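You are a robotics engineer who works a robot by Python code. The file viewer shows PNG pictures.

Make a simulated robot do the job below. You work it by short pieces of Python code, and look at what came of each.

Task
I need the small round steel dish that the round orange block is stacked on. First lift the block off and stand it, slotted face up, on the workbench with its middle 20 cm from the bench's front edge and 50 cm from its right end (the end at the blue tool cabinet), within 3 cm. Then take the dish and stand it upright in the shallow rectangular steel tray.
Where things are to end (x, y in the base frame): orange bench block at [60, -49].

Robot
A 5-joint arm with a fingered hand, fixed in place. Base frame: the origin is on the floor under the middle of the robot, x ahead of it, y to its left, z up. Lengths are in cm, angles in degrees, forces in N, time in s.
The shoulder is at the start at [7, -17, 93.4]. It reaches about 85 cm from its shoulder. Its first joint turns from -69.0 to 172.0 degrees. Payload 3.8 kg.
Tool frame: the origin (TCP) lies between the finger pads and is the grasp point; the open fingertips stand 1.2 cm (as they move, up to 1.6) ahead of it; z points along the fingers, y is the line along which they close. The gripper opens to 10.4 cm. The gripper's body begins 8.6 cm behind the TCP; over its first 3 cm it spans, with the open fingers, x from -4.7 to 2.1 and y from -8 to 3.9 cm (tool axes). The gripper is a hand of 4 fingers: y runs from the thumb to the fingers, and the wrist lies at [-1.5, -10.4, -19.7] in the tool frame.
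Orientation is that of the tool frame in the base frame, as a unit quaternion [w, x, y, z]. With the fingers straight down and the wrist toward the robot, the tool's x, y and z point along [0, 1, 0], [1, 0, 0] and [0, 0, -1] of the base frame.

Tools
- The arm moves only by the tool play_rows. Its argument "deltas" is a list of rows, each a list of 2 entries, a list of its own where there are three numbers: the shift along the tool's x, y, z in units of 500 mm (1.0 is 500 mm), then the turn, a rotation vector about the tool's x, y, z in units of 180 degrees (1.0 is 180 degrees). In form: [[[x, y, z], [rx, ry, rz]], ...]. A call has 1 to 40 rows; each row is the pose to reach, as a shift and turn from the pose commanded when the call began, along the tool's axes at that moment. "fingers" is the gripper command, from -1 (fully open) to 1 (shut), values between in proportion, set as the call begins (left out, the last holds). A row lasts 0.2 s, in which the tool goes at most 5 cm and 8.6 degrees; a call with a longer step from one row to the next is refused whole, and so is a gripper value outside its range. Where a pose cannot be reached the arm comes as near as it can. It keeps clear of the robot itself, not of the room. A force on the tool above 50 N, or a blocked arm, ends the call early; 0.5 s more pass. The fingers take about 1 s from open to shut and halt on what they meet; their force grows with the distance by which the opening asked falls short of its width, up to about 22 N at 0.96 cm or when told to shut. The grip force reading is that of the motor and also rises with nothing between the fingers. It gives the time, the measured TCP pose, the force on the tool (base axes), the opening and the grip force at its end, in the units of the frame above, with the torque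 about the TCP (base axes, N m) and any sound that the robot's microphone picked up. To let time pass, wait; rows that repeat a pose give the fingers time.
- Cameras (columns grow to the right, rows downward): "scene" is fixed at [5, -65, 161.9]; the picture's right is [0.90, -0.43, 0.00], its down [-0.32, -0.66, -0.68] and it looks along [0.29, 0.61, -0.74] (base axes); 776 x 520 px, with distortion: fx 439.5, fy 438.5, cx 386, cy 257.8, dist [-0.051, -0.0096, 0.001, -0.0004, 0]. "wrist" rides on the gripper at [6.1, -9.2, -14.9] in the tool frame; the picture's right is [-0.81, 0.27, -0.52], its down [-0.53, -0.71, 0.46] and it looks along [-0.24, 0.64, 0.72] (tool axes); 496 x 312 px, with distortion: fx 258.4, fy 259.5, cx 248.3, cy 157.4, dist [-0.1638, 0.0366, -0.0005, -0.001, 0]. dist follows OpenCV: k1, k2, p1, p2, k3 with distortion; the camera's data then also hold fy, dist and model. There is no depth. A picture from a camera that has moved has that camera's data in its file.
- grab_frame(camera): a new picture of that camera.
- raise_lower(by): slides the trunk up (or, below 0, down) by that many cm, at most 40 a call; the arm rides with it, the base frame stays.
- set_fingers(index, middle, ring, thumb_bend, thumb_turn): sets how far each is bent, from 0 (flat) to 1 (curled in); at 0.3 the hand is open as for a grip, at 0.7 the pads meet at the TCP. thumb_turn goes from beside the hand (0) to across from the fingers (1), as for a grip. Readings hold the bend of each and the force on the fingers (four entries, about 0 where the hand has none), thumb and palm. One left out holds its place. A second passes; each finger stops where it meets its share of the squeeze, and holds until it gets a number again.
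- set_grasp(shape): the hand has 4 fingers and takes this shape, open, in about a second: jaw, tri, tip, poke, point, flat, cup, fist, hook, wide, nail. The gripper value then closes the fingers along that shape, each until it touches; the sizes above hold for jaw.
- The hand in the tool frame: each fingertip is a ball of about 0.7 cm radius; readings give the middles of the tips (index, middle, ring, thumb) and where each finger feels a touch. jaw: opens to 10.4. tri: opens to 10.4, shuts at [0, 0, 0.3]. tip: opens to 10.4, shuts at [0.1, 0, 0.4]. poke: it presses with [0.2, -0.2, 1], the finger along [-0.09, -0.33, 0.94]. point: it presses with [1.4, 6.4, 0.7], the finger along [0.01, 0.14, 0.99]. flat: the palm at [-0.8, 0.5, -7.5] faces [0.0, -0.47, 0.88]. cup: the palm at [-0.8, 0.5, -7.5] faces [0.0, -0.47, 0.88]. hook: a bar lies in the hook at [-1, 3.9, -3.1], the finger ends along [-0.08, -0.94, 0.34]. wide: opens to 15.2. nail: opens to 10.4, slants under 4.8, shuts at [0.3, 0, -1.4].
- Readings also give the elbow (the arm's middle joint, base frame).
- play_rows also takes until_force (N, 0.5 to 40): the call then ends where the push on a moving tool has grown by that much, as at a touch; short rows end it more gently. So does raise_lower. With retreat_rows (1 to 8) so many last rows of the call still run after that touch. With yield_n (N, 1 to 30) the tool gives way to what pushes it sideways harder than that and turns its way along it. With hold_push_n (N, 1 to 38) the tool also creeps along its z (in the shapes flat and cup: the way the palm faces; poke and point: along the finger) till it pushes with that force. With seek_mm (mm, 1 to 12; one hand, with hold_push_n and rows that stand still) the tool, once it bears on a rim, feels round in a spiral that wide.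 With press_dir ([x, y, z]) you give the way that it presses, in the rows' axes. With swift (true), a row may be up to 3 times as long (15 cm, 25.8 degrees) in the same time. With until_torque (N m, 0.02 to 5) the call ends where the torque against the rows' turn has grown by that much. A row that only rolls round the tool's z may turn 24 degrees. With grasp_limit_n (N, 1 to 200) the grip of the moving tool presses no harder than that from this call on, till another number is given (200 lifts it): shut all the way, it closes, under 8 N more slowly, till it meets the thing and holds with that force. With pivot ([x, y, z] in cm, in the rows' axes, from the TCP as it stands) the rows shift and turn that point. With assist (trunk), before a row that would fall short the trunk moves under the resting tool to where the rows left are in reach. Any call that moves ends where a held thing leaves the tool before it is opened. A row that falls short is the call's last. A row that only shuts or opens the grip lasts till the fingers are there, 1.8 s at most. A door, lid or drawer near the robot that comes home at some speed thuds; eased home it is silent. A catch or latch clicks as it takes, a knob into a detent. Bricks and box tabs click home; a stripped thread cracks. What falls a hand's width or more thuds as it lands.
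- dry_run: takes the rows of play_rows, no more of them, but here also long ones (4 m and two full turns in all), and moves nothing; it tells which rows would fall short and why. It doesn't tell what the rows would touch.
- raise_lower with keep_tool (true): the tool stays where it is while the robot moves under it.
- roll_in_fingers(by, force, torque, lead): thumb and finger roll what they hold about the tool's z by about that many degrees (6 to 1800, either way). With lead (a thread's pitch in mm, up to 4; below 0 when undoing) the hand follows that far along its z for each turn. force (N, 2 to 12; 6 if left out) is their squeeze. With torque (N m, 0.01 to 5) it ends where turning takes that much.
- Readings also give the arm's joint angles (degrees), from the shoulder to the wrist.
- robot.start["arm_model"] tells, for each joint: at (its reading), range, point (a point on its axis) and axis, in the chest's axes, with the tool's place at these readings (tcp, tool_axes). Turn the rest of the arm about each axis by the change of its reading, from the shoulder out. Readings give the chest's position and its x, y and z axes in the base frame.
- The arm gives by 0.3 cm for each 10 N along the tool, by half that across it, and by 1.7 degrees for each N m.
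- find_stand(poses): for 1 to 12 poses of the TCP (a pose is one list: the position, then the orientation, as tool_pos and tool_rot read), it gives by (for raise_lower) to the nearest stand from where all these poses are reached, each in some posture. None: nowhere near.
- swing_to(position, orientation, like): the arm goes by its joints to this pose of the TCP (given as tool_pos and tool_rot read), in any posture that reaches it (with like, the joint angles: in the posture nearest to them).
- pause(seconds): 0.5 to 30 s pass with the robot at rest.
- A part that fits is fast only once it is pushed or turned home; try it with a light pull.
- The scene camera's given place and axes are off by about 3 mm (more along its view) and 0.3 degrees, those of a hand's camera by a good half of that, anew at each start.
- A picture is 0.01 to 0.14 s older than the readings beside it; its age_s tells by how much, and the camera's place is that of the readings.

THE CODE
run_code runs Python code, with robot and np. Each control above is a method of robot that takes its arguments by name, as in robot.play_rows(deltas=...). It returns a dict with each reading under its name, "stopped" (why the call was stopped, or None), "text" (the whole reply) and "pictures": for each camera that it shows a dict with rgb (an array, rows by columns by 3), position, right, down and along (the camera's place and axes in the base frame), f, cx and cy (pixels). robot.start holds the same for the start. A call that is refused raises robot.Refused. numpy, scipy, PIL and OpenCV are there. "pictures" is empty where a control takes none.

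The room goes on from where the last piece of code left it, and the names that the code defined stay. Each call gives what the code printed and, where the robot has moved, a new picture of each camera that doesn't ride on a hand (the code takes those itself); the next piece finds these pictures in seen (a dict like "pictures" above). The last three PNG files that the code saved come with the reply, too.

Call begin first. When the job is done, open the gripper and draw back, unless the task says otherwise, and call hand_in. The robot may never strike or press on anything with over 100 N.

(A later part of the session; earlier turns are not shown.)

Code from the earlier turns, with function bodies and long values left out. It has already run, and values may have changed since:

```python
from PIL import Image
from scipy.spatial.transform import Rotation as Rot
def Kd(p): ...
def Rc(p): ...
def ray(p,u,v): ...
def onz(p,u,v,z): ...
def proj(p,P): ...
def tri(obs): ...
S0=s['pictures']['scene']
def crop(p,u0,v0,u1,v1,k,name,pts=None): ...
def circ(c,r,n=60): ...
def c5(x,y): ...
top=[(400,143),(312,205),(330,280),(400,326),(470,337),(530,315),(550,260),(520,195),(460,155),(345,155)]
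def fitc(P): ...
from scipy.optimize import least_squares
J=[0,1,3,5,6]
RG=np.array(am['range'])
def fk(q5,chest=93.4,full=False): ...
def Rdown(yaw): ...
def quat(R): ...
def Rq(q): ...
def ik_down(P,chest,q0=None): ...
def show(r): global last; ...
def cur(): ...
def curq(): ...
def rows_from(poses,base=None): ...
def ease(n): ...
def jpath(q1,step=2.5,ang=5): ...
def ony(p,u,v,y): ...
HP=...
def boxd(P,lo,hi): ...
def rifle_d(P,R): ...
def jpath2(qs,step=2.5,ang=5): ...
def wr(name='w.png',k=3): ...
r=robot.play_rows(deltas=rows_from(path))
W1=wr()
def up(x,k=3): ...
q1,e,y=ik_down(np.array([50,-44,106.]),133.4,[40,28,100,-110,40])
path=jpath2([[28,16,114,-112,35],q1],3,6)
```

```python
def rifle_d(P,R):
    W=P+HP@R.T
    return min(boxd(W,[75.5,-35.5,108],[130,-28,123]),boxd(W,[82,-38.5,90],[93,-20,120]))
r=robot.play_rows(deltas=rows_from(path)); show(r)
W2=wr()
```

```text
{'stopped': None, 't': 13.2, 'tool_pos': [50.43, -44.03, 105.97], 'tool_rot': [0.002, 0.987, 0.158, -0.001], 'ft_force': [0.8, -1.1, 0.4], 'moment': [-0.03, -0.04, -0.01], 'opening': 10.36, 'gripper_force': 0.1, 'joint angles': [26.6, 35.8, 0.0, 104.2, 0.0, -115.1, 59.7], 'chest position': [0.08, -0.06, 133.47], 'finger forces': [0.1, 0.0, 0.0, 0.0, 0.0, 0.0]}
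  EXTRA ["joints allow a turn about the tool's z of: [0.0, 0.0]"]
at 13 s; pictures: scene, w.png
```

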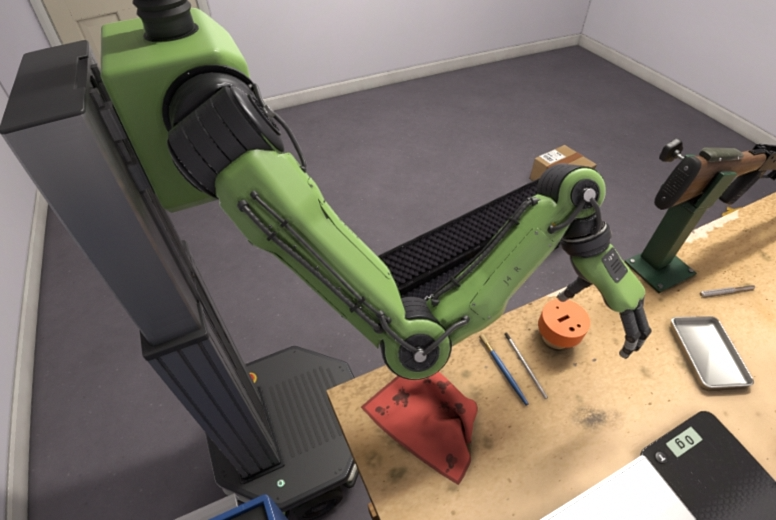

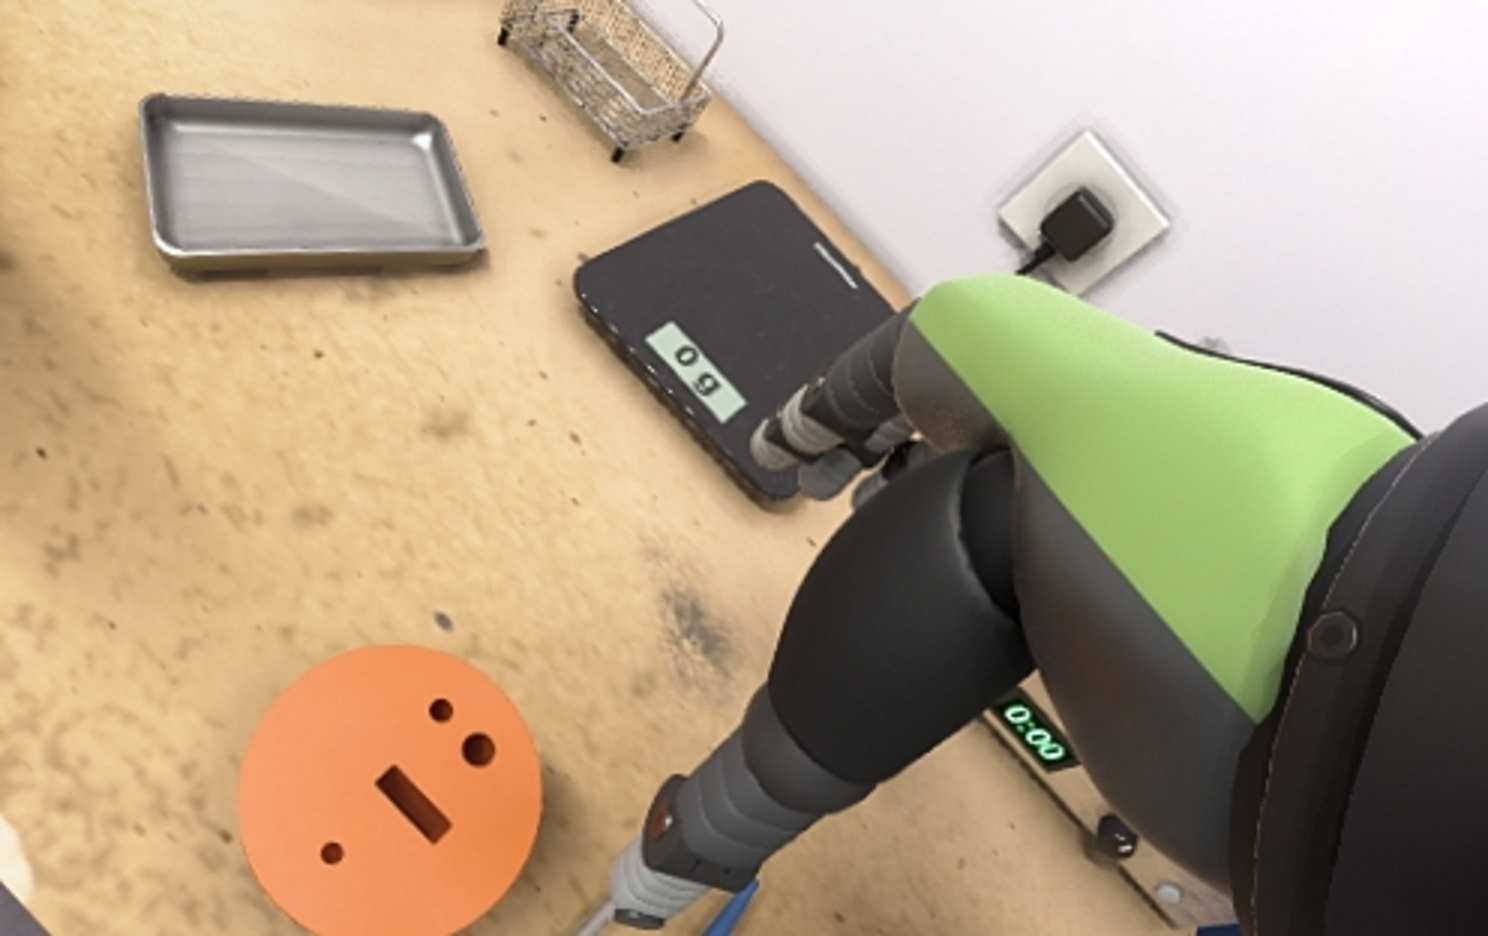

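```python
def s12(x,y): return 525+up(x,12),285+up(y,12)
for a,b in [((390,270),(331,853)),((646,488),(441,710)),((562,529),(479,749))]:
    print(tri([(S0,*s12(*a)),(W2,up(b[0]),up(b[1]))]))
print('bench')
for a,b in [((571,450),(443,621)),((886,396),(319,354)),((704,167),(42,453))]:
    print(tri([(S0,*c5(*a)),(W2,up(b[0]),up(b[1]))]))
print('tray')
for a,b in [((962,243),(163,250)),((1180,238),(148,98)),((1364,570),(437,117)),((1132,583),(480,246))]:
    print(tri([(S0,*c5(*a)),(W2,up(b[0]),up(b[1]))]))
topw=[(390,645),(300,675),(238,790),(262,885),(541,790),(520,712),(470,664),(505,895)]
for z in (95,96,97,98):
    print(z,fitc(np.array([onz(W2,up(a),up(b),z) for a,b in topw]))[:2],fitc(np.array([onz(S0,*c5(*q),z) for q in top]))[:2])
```

```text
(array([ 53.18, -35.71,  97.49]), [array([-1.73, -0.66]), array([ 0.96, -4.16])])
(array([ 53.99, -40.49,  97.37]), [array([-2.06, -0.4 ]), array([ 0.52, -3.99])])
(array([ 52.39, -40.49,  97.38]), [array([-1.97, -0.47]), array([ 0.51, -3.85])])
bench
(array([ 56.65, -45.03,  90.35]), [array([-2.09, -0.23]), array([ 0.29, -3.05])])
(array([ 69.31, -48.81,  90.19]), [array([-2.05,  0.49]), array([-0.12, -2.85])])
(array([ 70.86, -37.62,  90.4 ]), [array([-2.06,  0.28]), array([ 0.07, -3.67])])
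tray
(array([ 76.16, -45.64,  91.73]), [array([-2.16,  0.92]), array([-0.53, -3.53])])
(array([ 84.56, -49.64,  91.75]), [array([-1.85,  1.27]), array([-0.87, -3.17])])
(array([ 78.48, -62.62,  91.7 ]), [array([-1.46,  0.78]), array([-0.22, -1.77])])
(array([ 70.14, -58.75,  91.58]), [array([-2.14,  0.74]), array([-0.16, -2.5 ])])
95 (array([ 52.91, -38.31]), np.float64(4.556198460056605)) (array([ 55.13, -37.34]), np.float64(4.422621994487929))
96 (array([ 52.93, -38.11]), np.float64(4.379533145591622)) (array([ 54.38, -37.75]), np.float64(4.356514042402797))
97 (array([ 52.95, -37.92]), np.float64(4.202867831126212)) (array([ 53.63, -38.16]), np.float64(4.290406090317843))
98 (array([ 52.97, -37.72]), np.float64(4.0262025166613915)) (array([ 52.88, -38.58]), np.float64(4.224298138232457))
at 13 s; pictures: none, as the robot has not moved
```

```python
def dpath(P1,step=1.5,n=None):
    P0,Rn=cur(); q,ch=curq(); P1=np.array(P1,float)
    n=n or int(max(2,np.ceil(1.25*np.linalg.norm(P1-P0)/step)))
    out=[];em=0
    for t in ease(n):
        P=P0+(P1-P0)*t; q,e,y=ik_down(P,ch,q); em=max(em,e); out.append((P,Rdown(y)))
    print('n',n,'err',round(em,2),'yaw',round(y,1),'q',q)
    return out
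r=robot.set_grasp(shape='tri'); show(r); print(r['fingertips'],r['bend'])
r=robot.play_rows(deltas=rows_from(dpath([51.5,-40.5,102]))); show(r)
W3=wr()
```

```text
{'stopped': None, 't': 14.1, 'tool_pos': [50.41, -44.04, 105.97], 'tool_rot': [0.002, 0.987, 0.159, -0.001], 'ft_force': [-0.7, 0.5, -0.8], 'moment': [0.02, 0.02, -0.02], 'opening': 10.2, 'gripper_force': 0.0, 'joint angles': [26.6, 35.8, 0.0, 104.2, 0.0, -115.1, 59.7], 'chest position': [0.06, -0.07, 133.47], 'finger forces': [0.1, 0.1, 0.0, 0.0, 0.0, 0.0]}
[[0.94, 5.73, 0.27], [-0.79, 5.9, 0.38], [-2.57, -0.72, -5.04], [0.0, -5.98, 0.22]] [0.31, 0.3, 0.92, 0.3, 0.97]
n 5 err 0.0 yaw -60.4 q [  21.37   31.56  105.83 -106.65   54.1 ]
{'stopped': None, 't': 16.2, 'tool_pos': [51.48, -40.27, 101.96], 'tool_rot': [0.0, 0.967, 0.255, 0.003], 'ft_force': [0.6, -0.3, 1.1], 'moment': [0.04, -0.01, 0.0], 'opening': 10.2, 'gripper_force': 0.0, 'joint angles': [21.3, 31.4, 0.0, 106.1, 0.0, -106.6, 54.4], 'chest position': [0.06, -0.07, 133.47], 'finger forces': [0.0, 0.1, 0.1, 0.0, 0.0, 0.1]}
  EXTRA ["joints allow a turn about the tool's z of: [0.0, 0.0]"]
at 16 s; pictures: scene, w.png
```

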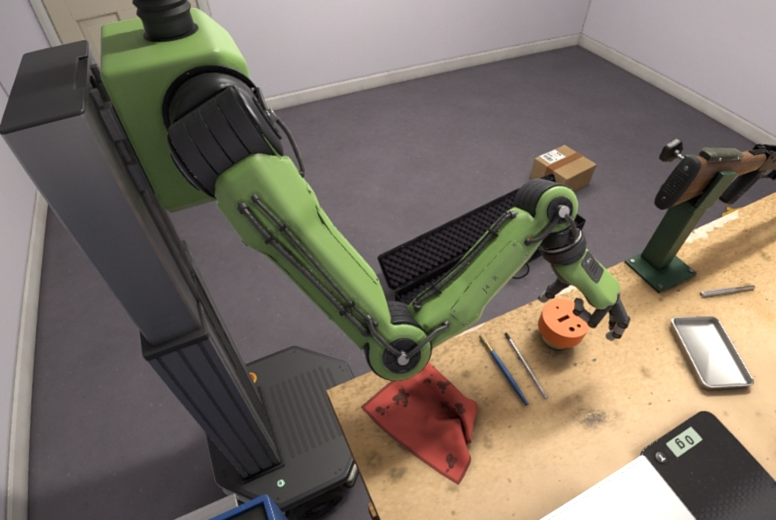

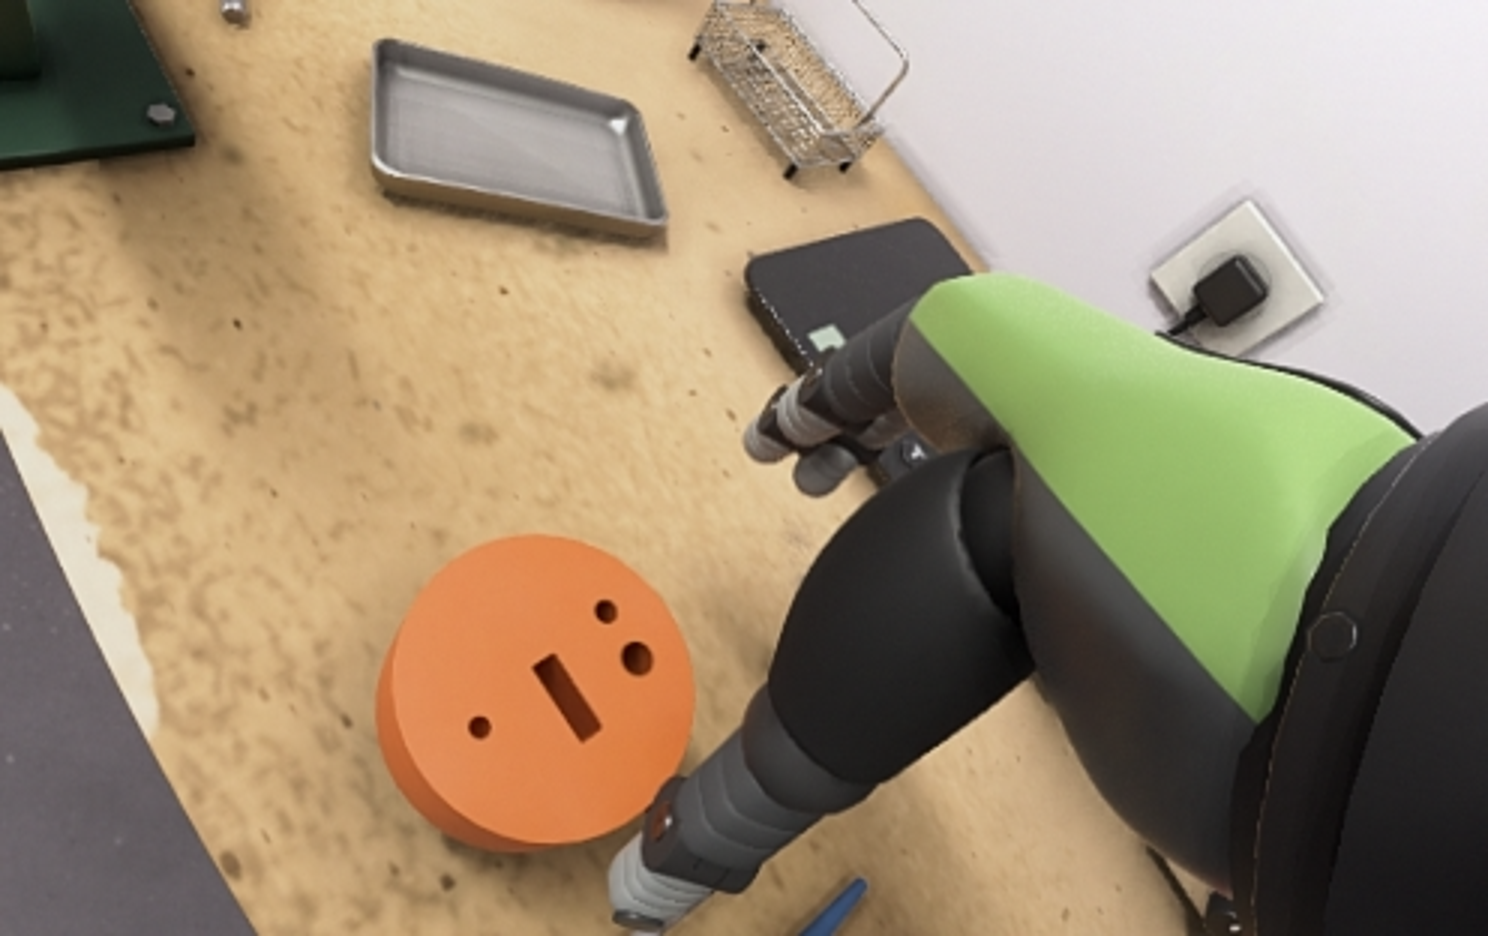

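```python
def w3(x,y): return up(x),up(y)
CAM={'S':S0,'W1':W1,'W2':W2,'W3':W3}
OBS={
'h1':dict(S=s12(390,270),W2=w3(331,853),W3=w3(479,727)),
'h2':dict(S=s12(646,488),W2=w3(441,710),W3=w3(605,611)),
'h3':dict(S=s12(562,529),W2=w3(479,749),W3=w3(637,658)),
'b1':dict(S=c5(571,450),W2=w3(443,621)),
'b2':dict(S=c5(886,396),W2=w3(319,354),W3=w3(503,290)),
'b3':dict(S=c5(704,167),W2=w3(42,453),W3=w3(237,323)),
'b4':dict(S=c5(991,102),W3=w3(190,72)),
'b5':dict(S=c5(246,297),W3=w3(447,881)),
'bolt':dict(S=c5(901,79),W3=w3(161,113)),
'r1':dict(S=(616+up(420,6),120+up(288,6)),W1=w3(1294,69)),
'r2':dict(S=(616+up(287,6),120+up(467,6)),W1=w3(1198,208)),
}
def adj(p,d):
    p=dict(p);R=Rc(p);p['position']=np.array(p['position'])+R@d[:3]
    R=R@Rot.from_rotvec(np.radians(d[3:])).as_matrix()
    p['right'],p['down'],p['along']=R.T; return p
def BA():
    names=list(OBS); X0=np.array([tri([(CAM[c],*uv) for c,uv in OBS[n].items()])[0] for n in names])
    def f(x):
        cs={c:adj(p,x[:6] if c[0]=='S' else x[6:12]) for c,p in CAM.items()}
        X=x[13:].reshape(-1,3);res=[x[:6]/[.3,.3,.5,.3,.3,.3],x[6:12]/[.18,.18,.25,.18,.18,.18]]
        for n,P in zip(names,X):
            for c,uv in OBS[n].items(): res.append((proj(cs[c],P)[0]-uv)/0.6)
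            if n[0]=='b' and n[1].isdigit(): res.append([(P[2]-x[12])/.02])
        return np.concatenate(res)
    r=least_squares(f,np.r_[np.zeros(12),90,X0.ravel()])
    print('dS',r.x[:6],'dW',r.x[6:12],'bench',r.x[12],'rms',np.sqrt(np.mean(r.fun[12:]**2)))
    return r.x[:6],r.x[6:12],dict(zip(names,r.x[13:].reshape(-1,3)))
dS,dW,X=BA(); print(X)
zt=np.mean([X[h][2] for h in('h1','h2','h3')])
topw3=[(535,535),(450,565),(393,670),(420,765),(490,830),(560,843),(694,700),(665,605),(600,548)]
for p_,pts in ((adj(W2,dW),[w3(*a) for a in topw]),(adj(W3,dW),[w3(*a) for a in topw3]),(adj(S0,dS),[c5(*a) for a in top])):
    print(fitc(np.array([onz(p_,*a,zt) for a in pts]))[:2])
c,rb,_=fitc(np.array([onz(adj(W3,dW),*w3(*a),zt) for a in topw3]))
crop(adj(S0,dS),525,285,605,365,12,'b.png',[((0,0,255),circ([*c,zt],rb)),((0,255,0),circ([*c,zt-3.5],rb)),((255,0,0),circ([*c,90],3.3))])
```

```text
dS [-0.24 -0.05  0.64  0.06 -0.22  0.12] dW [-0.06  0.06 -0.29 -0.06 -0.02 -0.09] bench 90.22555820683947 rms 0.3370280820739486
{'h1': array([ 52.99, -35.22,  97.12]), 'h2': array([ 53.79, -40.04,  97.11]), 'h3': array([ 52.17, -40.06,  97.12]), 'b1': array([ 56.4 , -44.56,  90.23]), 'b2': array([ 68.99, -48.27,  90.23]), 'b3': array([ 70.65, -37.11,  90.23]), 'b4': array([ 84.5 , -40.16,  90.23]), 'b5': array([ 49.78, -33.83,  90.22]), 'bolt': array([ 80.91, -37.82,  91.27]), 'r1': array([ 77.92, -31.3 , 117.79]), 'r2': array([ 76.34, -31.2 , 111.52])}
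(array([ 52.93, -37.64]), np.float64(4.209264676612902))
(array([ 52.97, -37.66]), np.float64(4.169708760442609))
(array([ 52.9 , -37.66]), np.float64(4.246230451493641))
at 16 s; pictures: b.png
```

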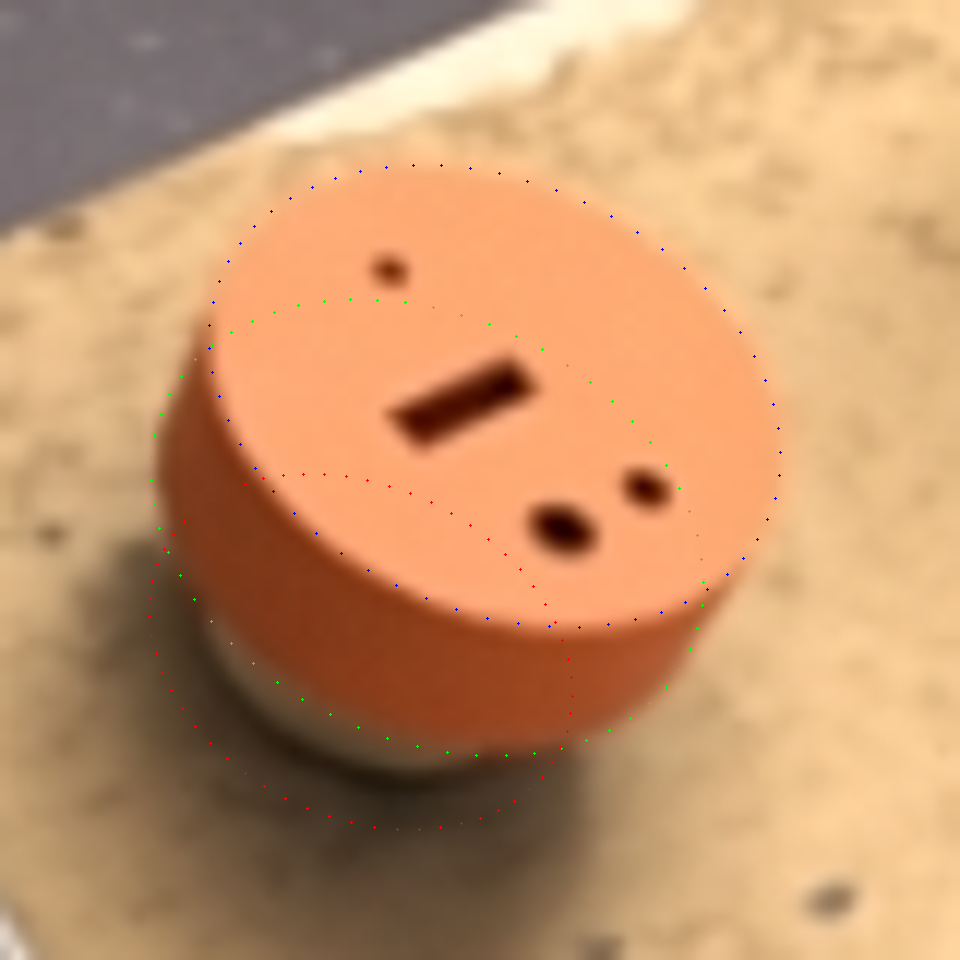

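```python
def offs():
    P0,Rn=cur(); q,ch=curq(); p,R=fk(q,ch)
    return P0-p, Rn@R.T
print(offs()[0],Rot.from_matrix(offs()[1]).as_rotvec(degrees=True))
def ik_up(P,ch,q0,uptool=(0,0,-1),off=None):
    dp,dR=(np.zeros(3),np.eye(3)) if off is None else off
    u=np.array(uptool,float)
    def f(q):
        p,R=fk(q,ch); return np.r_[p+dp-P,30*(dR@R@u-[0,0,1])]
    r=least_squares(f,np.clip(q0,RG[J,0]+.1,RG[J,1]-.1),bounds=(RG[J,0],RG[J,1]))
    p,R=fk(r.x,ch)
    return r.x,np.linalg.norm(r.fun),dR@R
def dpath(P1,step=1.5,n=None,uptool=(0,0,-1)):
    P0,Rn=cur(); q,ch=curq(); P1=np.array(P1,float); off=offs()
    n=n or int(max(2,np.ceil(1.25*np.linalg.norm(P1-P0)/step)))
    out=[];em=0
    for t in ease(n):
        P=P0+(P1-P0)*t; q,e,R=ik_up(P,ch,q,uptool,off); em=max(em,e); out.append((P,R))
    print('n',n,'err',round(em,2),'yaw',round(np.degrees(np.arctan2(R[1,1],R[0,1])),1),'q',q)
    return out
r=robot.play_rows(deltas=rows_from(dpath([52.95,-37.65,100],1.0))); show(r)
W4=wr()
```

```text
[-0.08  0.04 -0.07] [-0.09  0.03 -0.  ]
n 5 err 0.0 yaw -50.6 q [  20.13   27.73  105.28 -100.46   46.77]
{'stopped': None, 't': 17.6, 'tool_pos': [52.99, -37.89, 99.94], 'tool_rot': [0.0, 0.941, 0.338, -0.001], 'ft_force': [-0.9, -0.1, 0.7], 'moment': [0.01, 0.01, -0.05], 'opening': 10.2, 'gripper_force': 0.0, 'joint angles': [20.3, 27.8, 0.0, 105.0, 0.0, -100.5, 46.4], 'chest position': [0.07, -0.06, 133.47], 'finger forces': [0.0, 0.1, 0.0, 0.1, 0.0, 0.0]}
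  EXTRA ["joints allow a turn about the tool's z of: [0.0, 0.0]"]
at 18 s; pictures: scene, w.png
```

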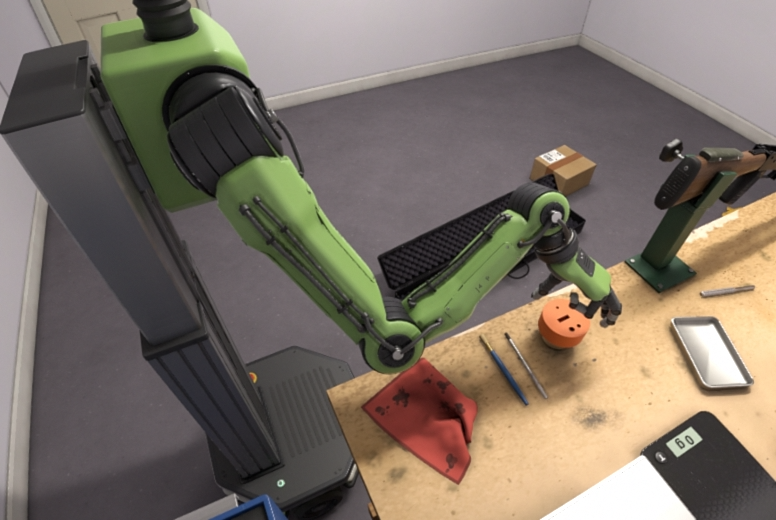

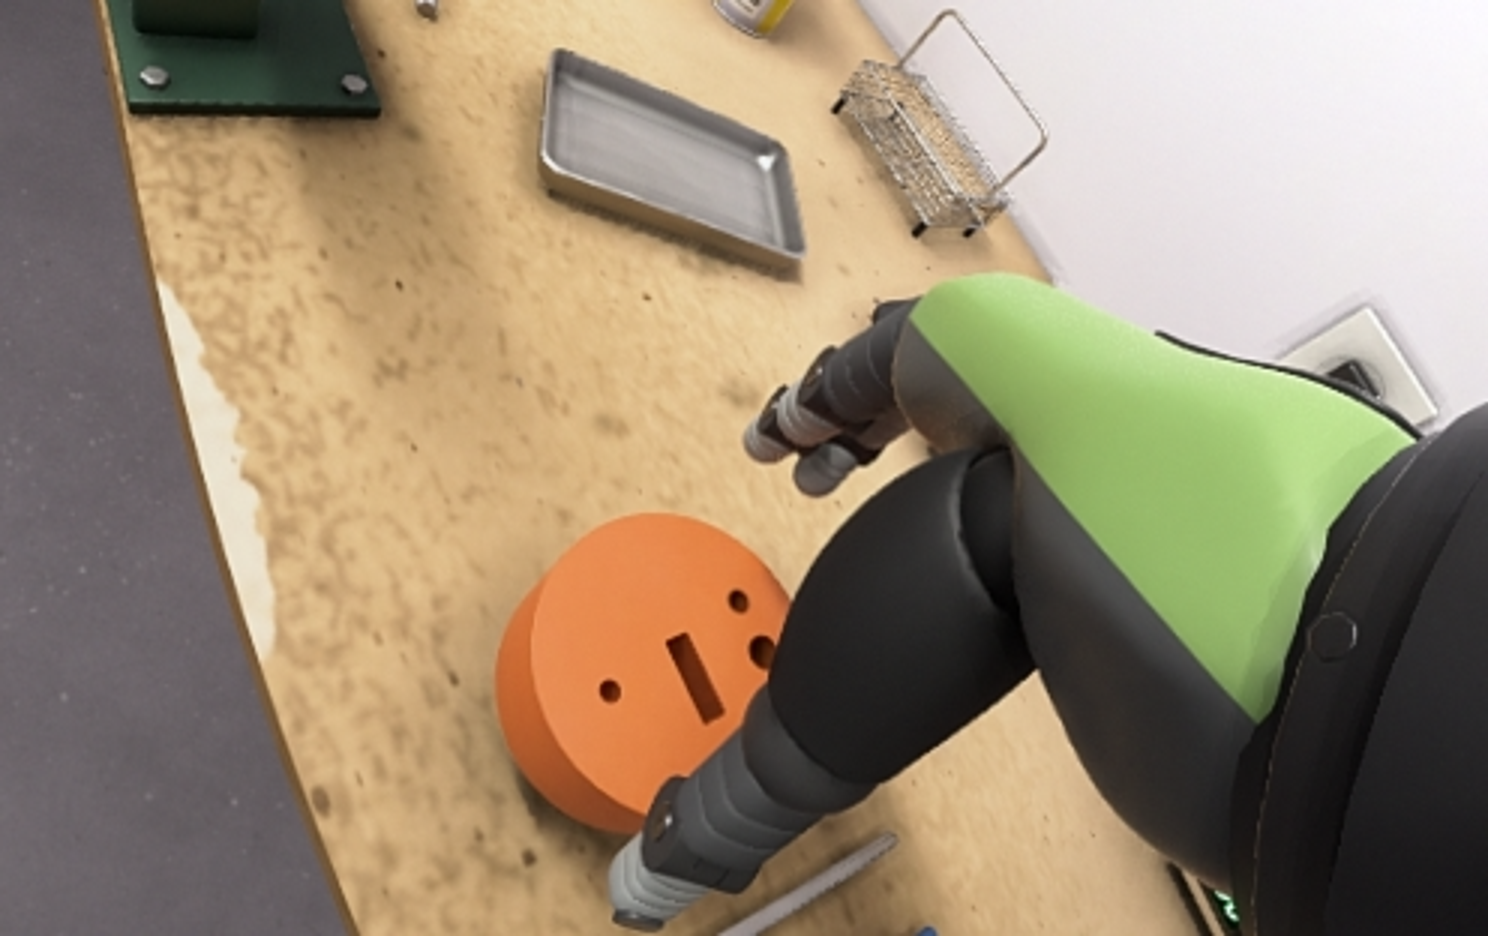

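```python
CAM['W4']=W4
OBS['h1']['W4']=w3(610,691);OBS['h2']['W4']=w3(738,601);OBS['b2']['W4']=w3(647,297);OBS['b3']['W4']=w3(399,285);OBS['b4']['W4']=w3(381,53);OBS['b5']['W4']=w3(528,858);OBS['bolt']['W4']=w3(354,84)
dS,dW,X=BA(); print(X['h1'],X['h2'])
r=robot.play_rows(deltas=rows_from(dpath([52.95,-37.65,95.6],0.6)),until_force=4); show(r)
W5=wr()
```

```text
dS [ 0.03 -0.05  0.86  0.05 -0.13  0.1 ] dW [ 0.06 -0.16 -0.04 -0.01 -0.07 -0.02] bench 90.5860883019579 rms 0.7205987876945923
[ 53.09 -35.51  97.45] [ 53.89 -40.27  97.41]
n 10 err 0.0 yaw -47.4 q [ 16.06  26.7  101.78 -92.06  45.76]
{'stopped': None, 't': 20.1, 'tool_pos': [52.88, -37.53, 95.73], 'tool_rot': [-0.001, 0.931, 0.364, -0.001], 'ft_force': [-0.4, 0.2, -0.4], 'moment': [-0.03, 0.02, -0.01], 'opening': 10.2, 'gripper_force': 0.2, 'joint angles': [16.1, 26.6, 0.0, 101.8, 0.0, -92.1, 45.7], 'chest position': [0.06, -0.07, 133.47], 'finger forces': [0.1, 0.0, 0.1, 0.0, 0.1, 0.0]}
  EXTRA ["joints allow a turn about the tool's z of: [0.0, 0.0]"]
at 20 s; pictures: scene, w.png
```

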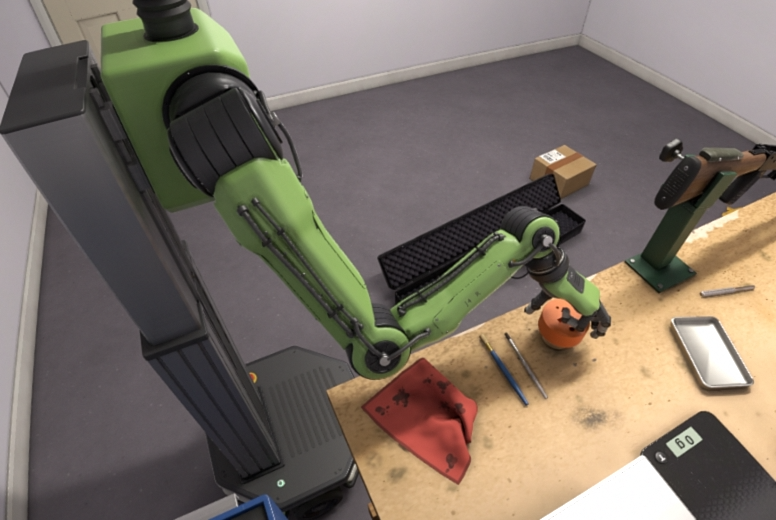

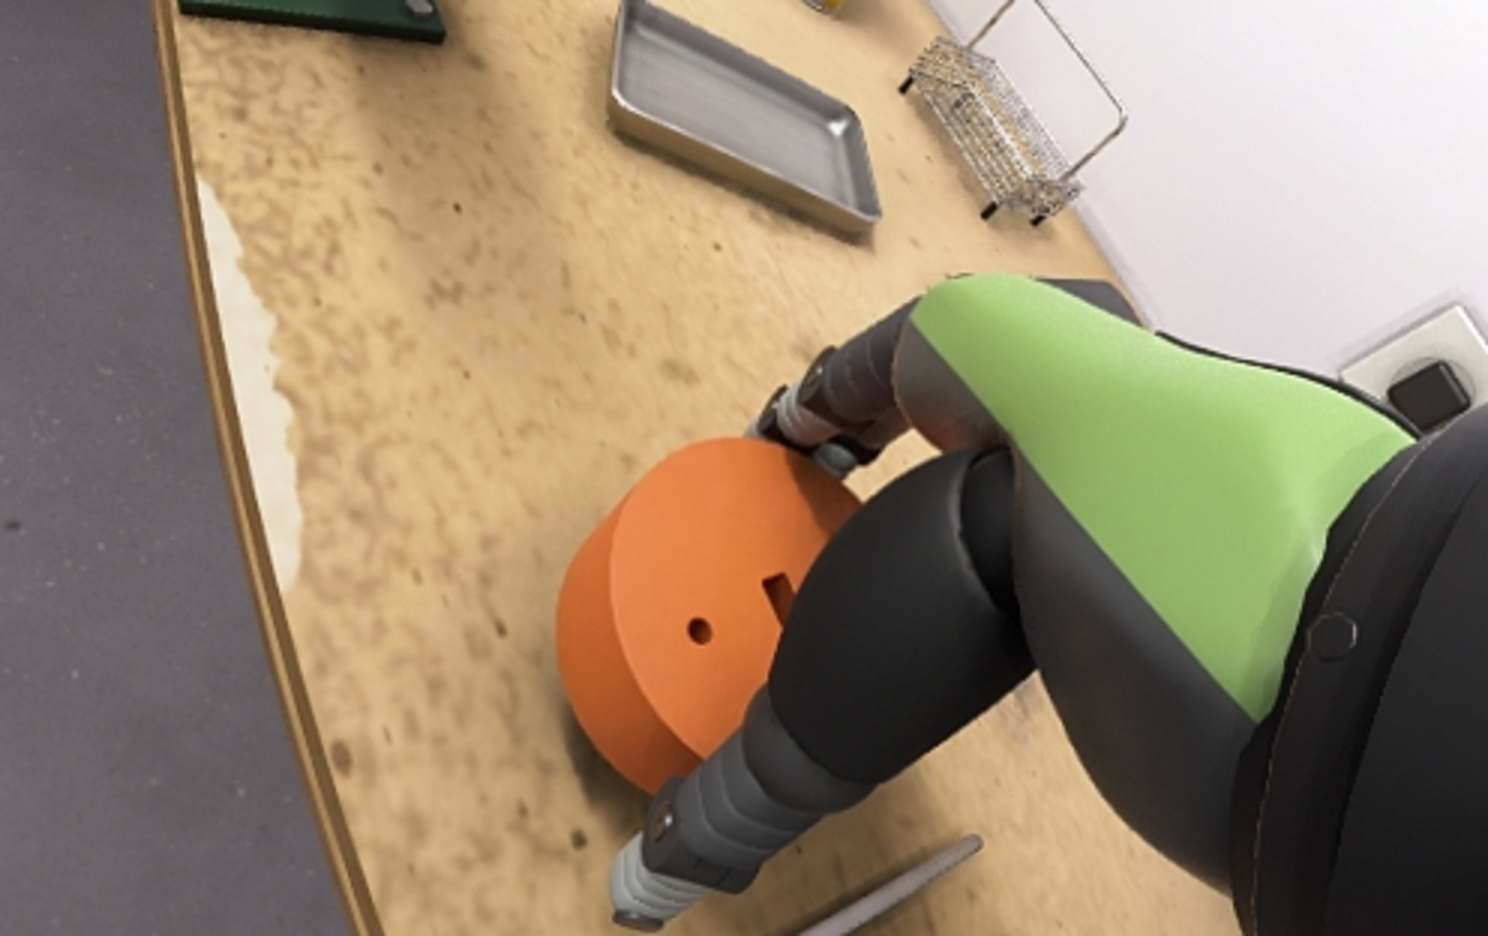

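```python
pts=[(730,437),(660,470),(612,560),(625,650),(690,750),(800,452),(855,497)]
P0,Rn=cur()
for z in (96.8,97.1,97.4):
    c,rr,_=fitc(np.array([onz(W5,*w3(*a),z) for a in pts])); print(z,c,rr,Rn.T@(np.r_[c,z]-P0))
Z=[[0,0,0],[0,0,0]]
r=robot.play_rows(deltas=[Z]*6,fingers=1,grasp_limit_n=14); show(r); print(r['text'])
W6=wr()
```

```text
96.8 [ 52.75 -38.26] 4.300422000866585 [-0.59  0.44 -1.07]
97.1 [ 52.71 -38.01] 4.2067988803833325 [-0.45  0.23 -1.37]
97.4 [ 52.68 -37.76] 4.113175759901072 [-0.3   0.02 -1.67]
{'stopped': None, 't': 22.4, 'tool_pos': [52.91, -37.51, 95.72], 'tool_rot': [-0.002, 0.931, 0.364, -0.001], 'ft_force': [-0.2, 0.2, -0.4], 'moment': [0.05, 0.01, -0.01], 'opening': 7.8, 'gripper_force': 13.3, 'joint angles': [16.2, 26.6, 0.0, 101.8, 0.0, -92.1, 45.7], 'chest position': [0.06, -0.07, 133.47], 'finger forces': [5.5, 7.9, 0.1, 0.0, 13.2, 0.1]}
  EXTRA ['mean force: [0.04, -0.2, 0.13]', 'touch: [[0.81, 4.25, -1.3], [-0.89, 4.38, 0.4], -, [0.03, -3.96, 0.28]]', "joints allow a turn about the tool's z of: [0.0, 0.0]"]
t: 22.4
tool_pos: [52.91, -37.51, 95.72]
tool_rot: [-0.002, 0.931, 0.364, -0.001]
ft_force: [-0.2, 0.2, -0.4]
mean force: [0.04, -0.2, 0.13]
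moment: [0.05, 0.01, -0.01]
opening: 7.8
gripper_force: 13.3
shape: tri
bend: [0.38, 0.38, 1.0, 0.43, 0.99]
finger forces: [5.5, 7.9, 0.1, 0.0, 13.2, 0.1]
fingertips: [[0.96, 4.78, 0.54], [-0.93, 4.81, 0.33], [-2.45, -0.47, -6.55], [-0.14, -4.41, 0.31]]
touch: [[0.81, 4.25, -1.3], [-0.89, 4.38, 0.4], -, [0.03, -3.96, 0.28]]
joint angles: [16.2, 26.6, 0.0, 101.8, 0.0, -92.1, 45.7]
elbow: [18.48, -31.89, 105.05]
joints allow a turn about the tool's z of: [0.0, 0.0]
trunk travel left (down, up): [-78.6, 15.4]
chest position: [0.06, -0.07, 133.47]
chest axes: [[1.0, 0.0, 0.0], [0.0, 1.0, 0.0002], [0.0, -0.0002, 1.0]]
at 22 s; pictures: scene, w.png
```

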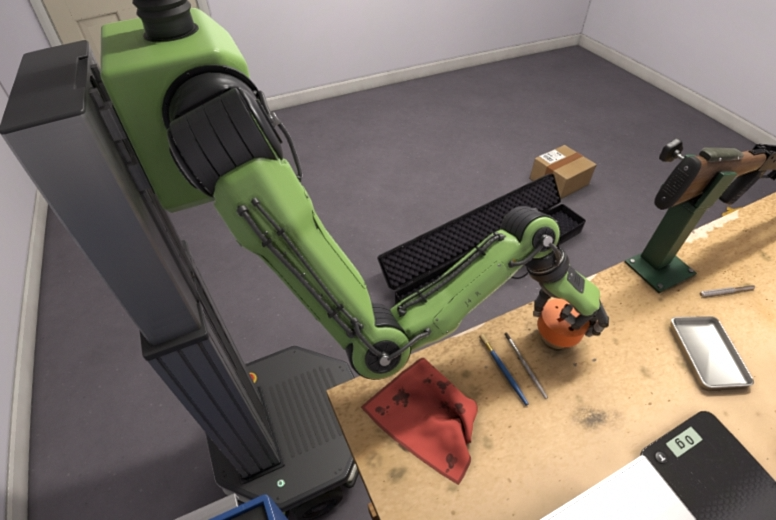

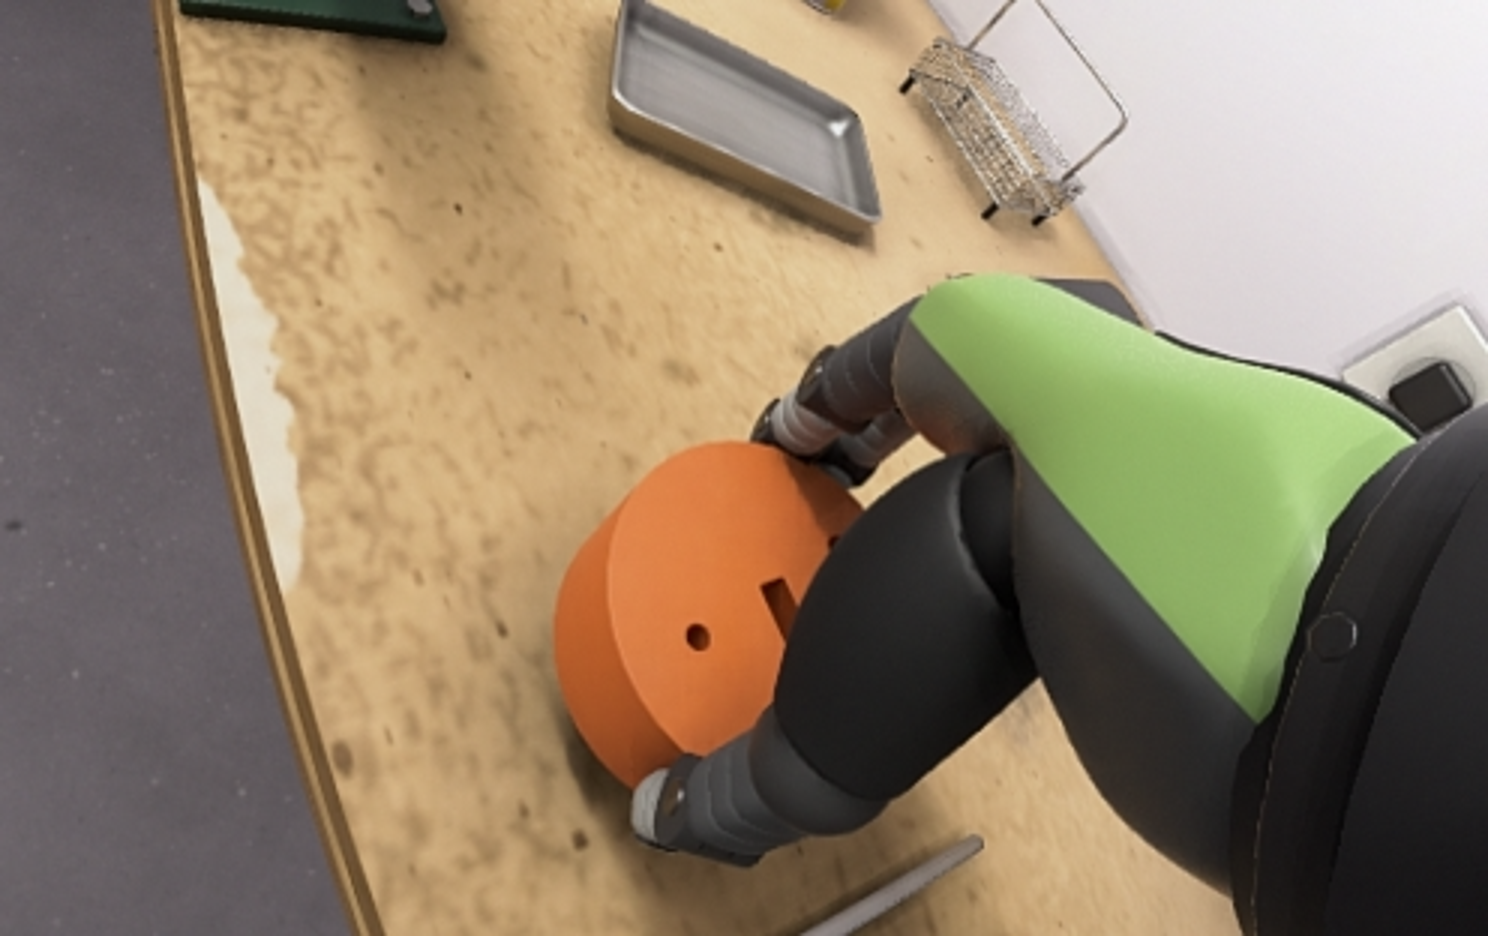

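```python
P0,_=cur()
r=robot.play_rows(deltas=rows_from(dpath(P0+[0,0,1.5],0.4))); show(r)
r=robot.pause(seconds=1); show(r)
W7=wr()
```

```text
n 5 err 0.0 yaw -48.0 q [ 17.3   26.99 103.37 -94.76  45.86]
{'stopped': None, 't': 23.7, 'tool_pos': [52.83, -37.6, 97.17], 'tool_rot': [0.002, 0.933, 0.359, 0.001], 'ft_force': [-0.3, -1.1, -1.3], 'moment': [0.03, -0.01, 0.01], 'opening': 7.81, 'gripper_force': 14.2, 'joint angles': [17.0, 27.1, 0.0, 103.6, 0.0, -94.6, 45.9], 'chest position': [0.07, -0.08, 133.47], 'finger forces': [5.3, 7.7, 0.1, 0.0, 13.1, 0.0]}
  EXTRA ['touch: [[0.75, 4.28, -1.31], [-0.97, 4.47, 0.43], -, [-0.05, -3.86, 0.29]]', "joints allow a turn about the tool's z of: [0.0, 0.0]"]
{'stopped': None, 't': 24.7, 'tool_pos': [52.85, -37.61, 97.15], 'tool_rot': [0.003, 0.933, 0.359, 0.0], 'ft_force': [1.1, 0.0, -2.2], 'moment': [-0.04, 0.01, -0.03], 'opening': 7.81, 'gripper_force': 14.3, 'joint angles': [17.0, 27.1, 0.0, 103.6, 0.0, -94.6, 45.9], 'chest position': [0.09, -0.09, 133.47], 'finger forces': [5.2, 7.7, 0.0, 0.1, 13.2, 0.0]}
  EXTRA ['mean force: [0.0, 0.08, -2.06]', 'touch: [[0.79, 4.27, -1.3], [-0.87, 4.32, 0.38], -, [0.01, -3.92, 0.23]]']
at 25 s; pictures: scene, w.png
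```

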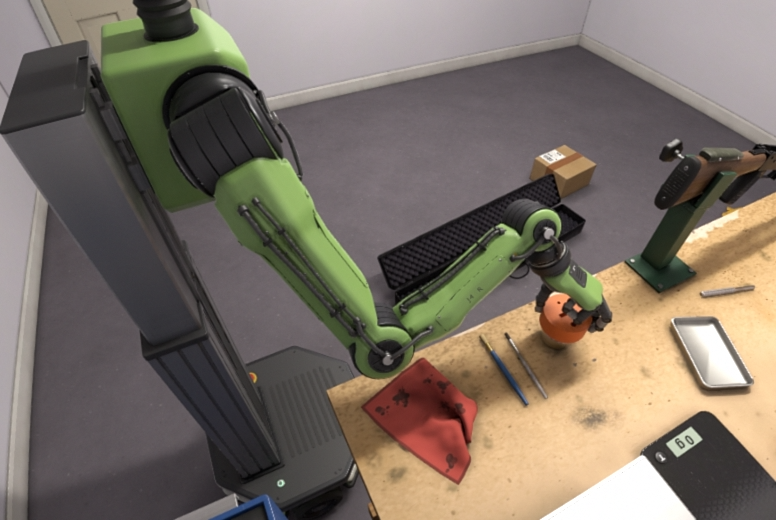

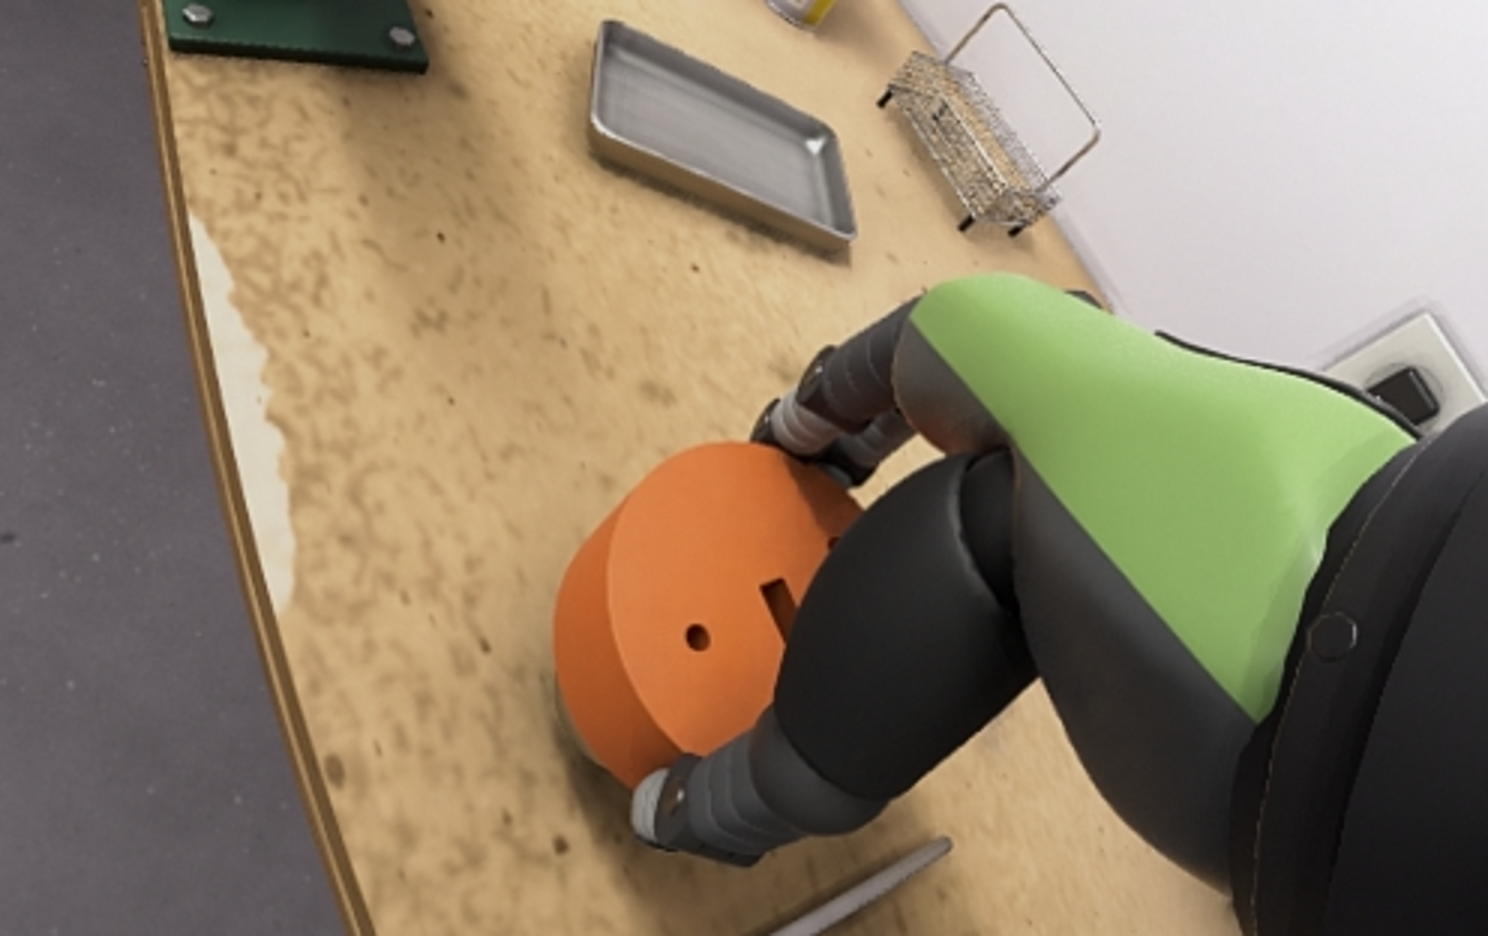

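```python
r=robot.play_rows(deltas=rows_from(dpath([53,-37.8,101],0.9))); show(r)
r=robot.play_rows(deltas=rows_from(dpath([60.2,-49,100],1.5))); show(r)
W8=wr()
Sa=adj(S0,dS)
print('corner',onz(Sa,327.5,390,90.2),'edge',onz(Sa,580,281,90.2),'end',onz(Sa,379,519,90.2))
```

```text
n 6 err 0.0 yaw -51.0 q [  21.34   27.89  105.79 -102.16   46.57]
{'stopped': None, 't': 26.3, 'tool_pos': [53.07, -37.72, 101.03], 'tool_rot': [-0.001, 0.943, 0.333, 0.0], 'ft_force': [1.1, 0.5, -1.9], 'moment': [0.03, -0.02, -0.04], 'opening': 7.81, 'gripper_force': 13.9, 'joint angles': [21.5, 27.8, 0.0, 105.7, 0.0, -102.3, 46.4], 'chest position': [0.09, -0.08, 133.47], 'finger forces': [5.2, 8.1, 0.0, 0.0, 13.4, 0.1]}
  EXTRA ['touch: [[0.84, 4.26, -1.37], [-0.86, 4.44, 0.44], -, [-0.11, -3.89, 0.23]]', "joints allow a turn about the tool's z of: [0.0, 0.0]"]
n 12 err 0.0 yaw -58.4 q [ 36.79  31.67  72.03 -85.02  44.37]
{'stopped': None, 't': 29.0, 'tool_pos': [60.23, -49.15, 99.99], 'tool_rot': [0.001, 0.963, 0.271, 0.001], 'ft_force': [-0.5, 0.2, -1.3], 'moment': [0.01, -0.02, -0.03], 'opening': 8.03, 'gripper_force': 13.8, 'joint angles': [36.7, 31.8, 0.0, 72.1, 0.0, -85.0, 44.7], 'chest position': [0.12, -0.11, 133.47], 'finger forces': [5.1, 7.3, 0.1, 0.0, 12.6, 0.0]}
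  EXTRA ['touch: [[0.81, 4.31, 0.38], [-0.86, 4.41, 0.43], -, [0.02, -3.91, 0.3]]', "joints allow a turn about the tool's z of: [0.0, 0.0]"]
corner [ 10.81 -28.97  90.2 ] edge [ 67.49 -29.06  90.2 ] end [ 10.4  -50.99  90.2 ]
at 29 s; pictures: scene, w.png
```

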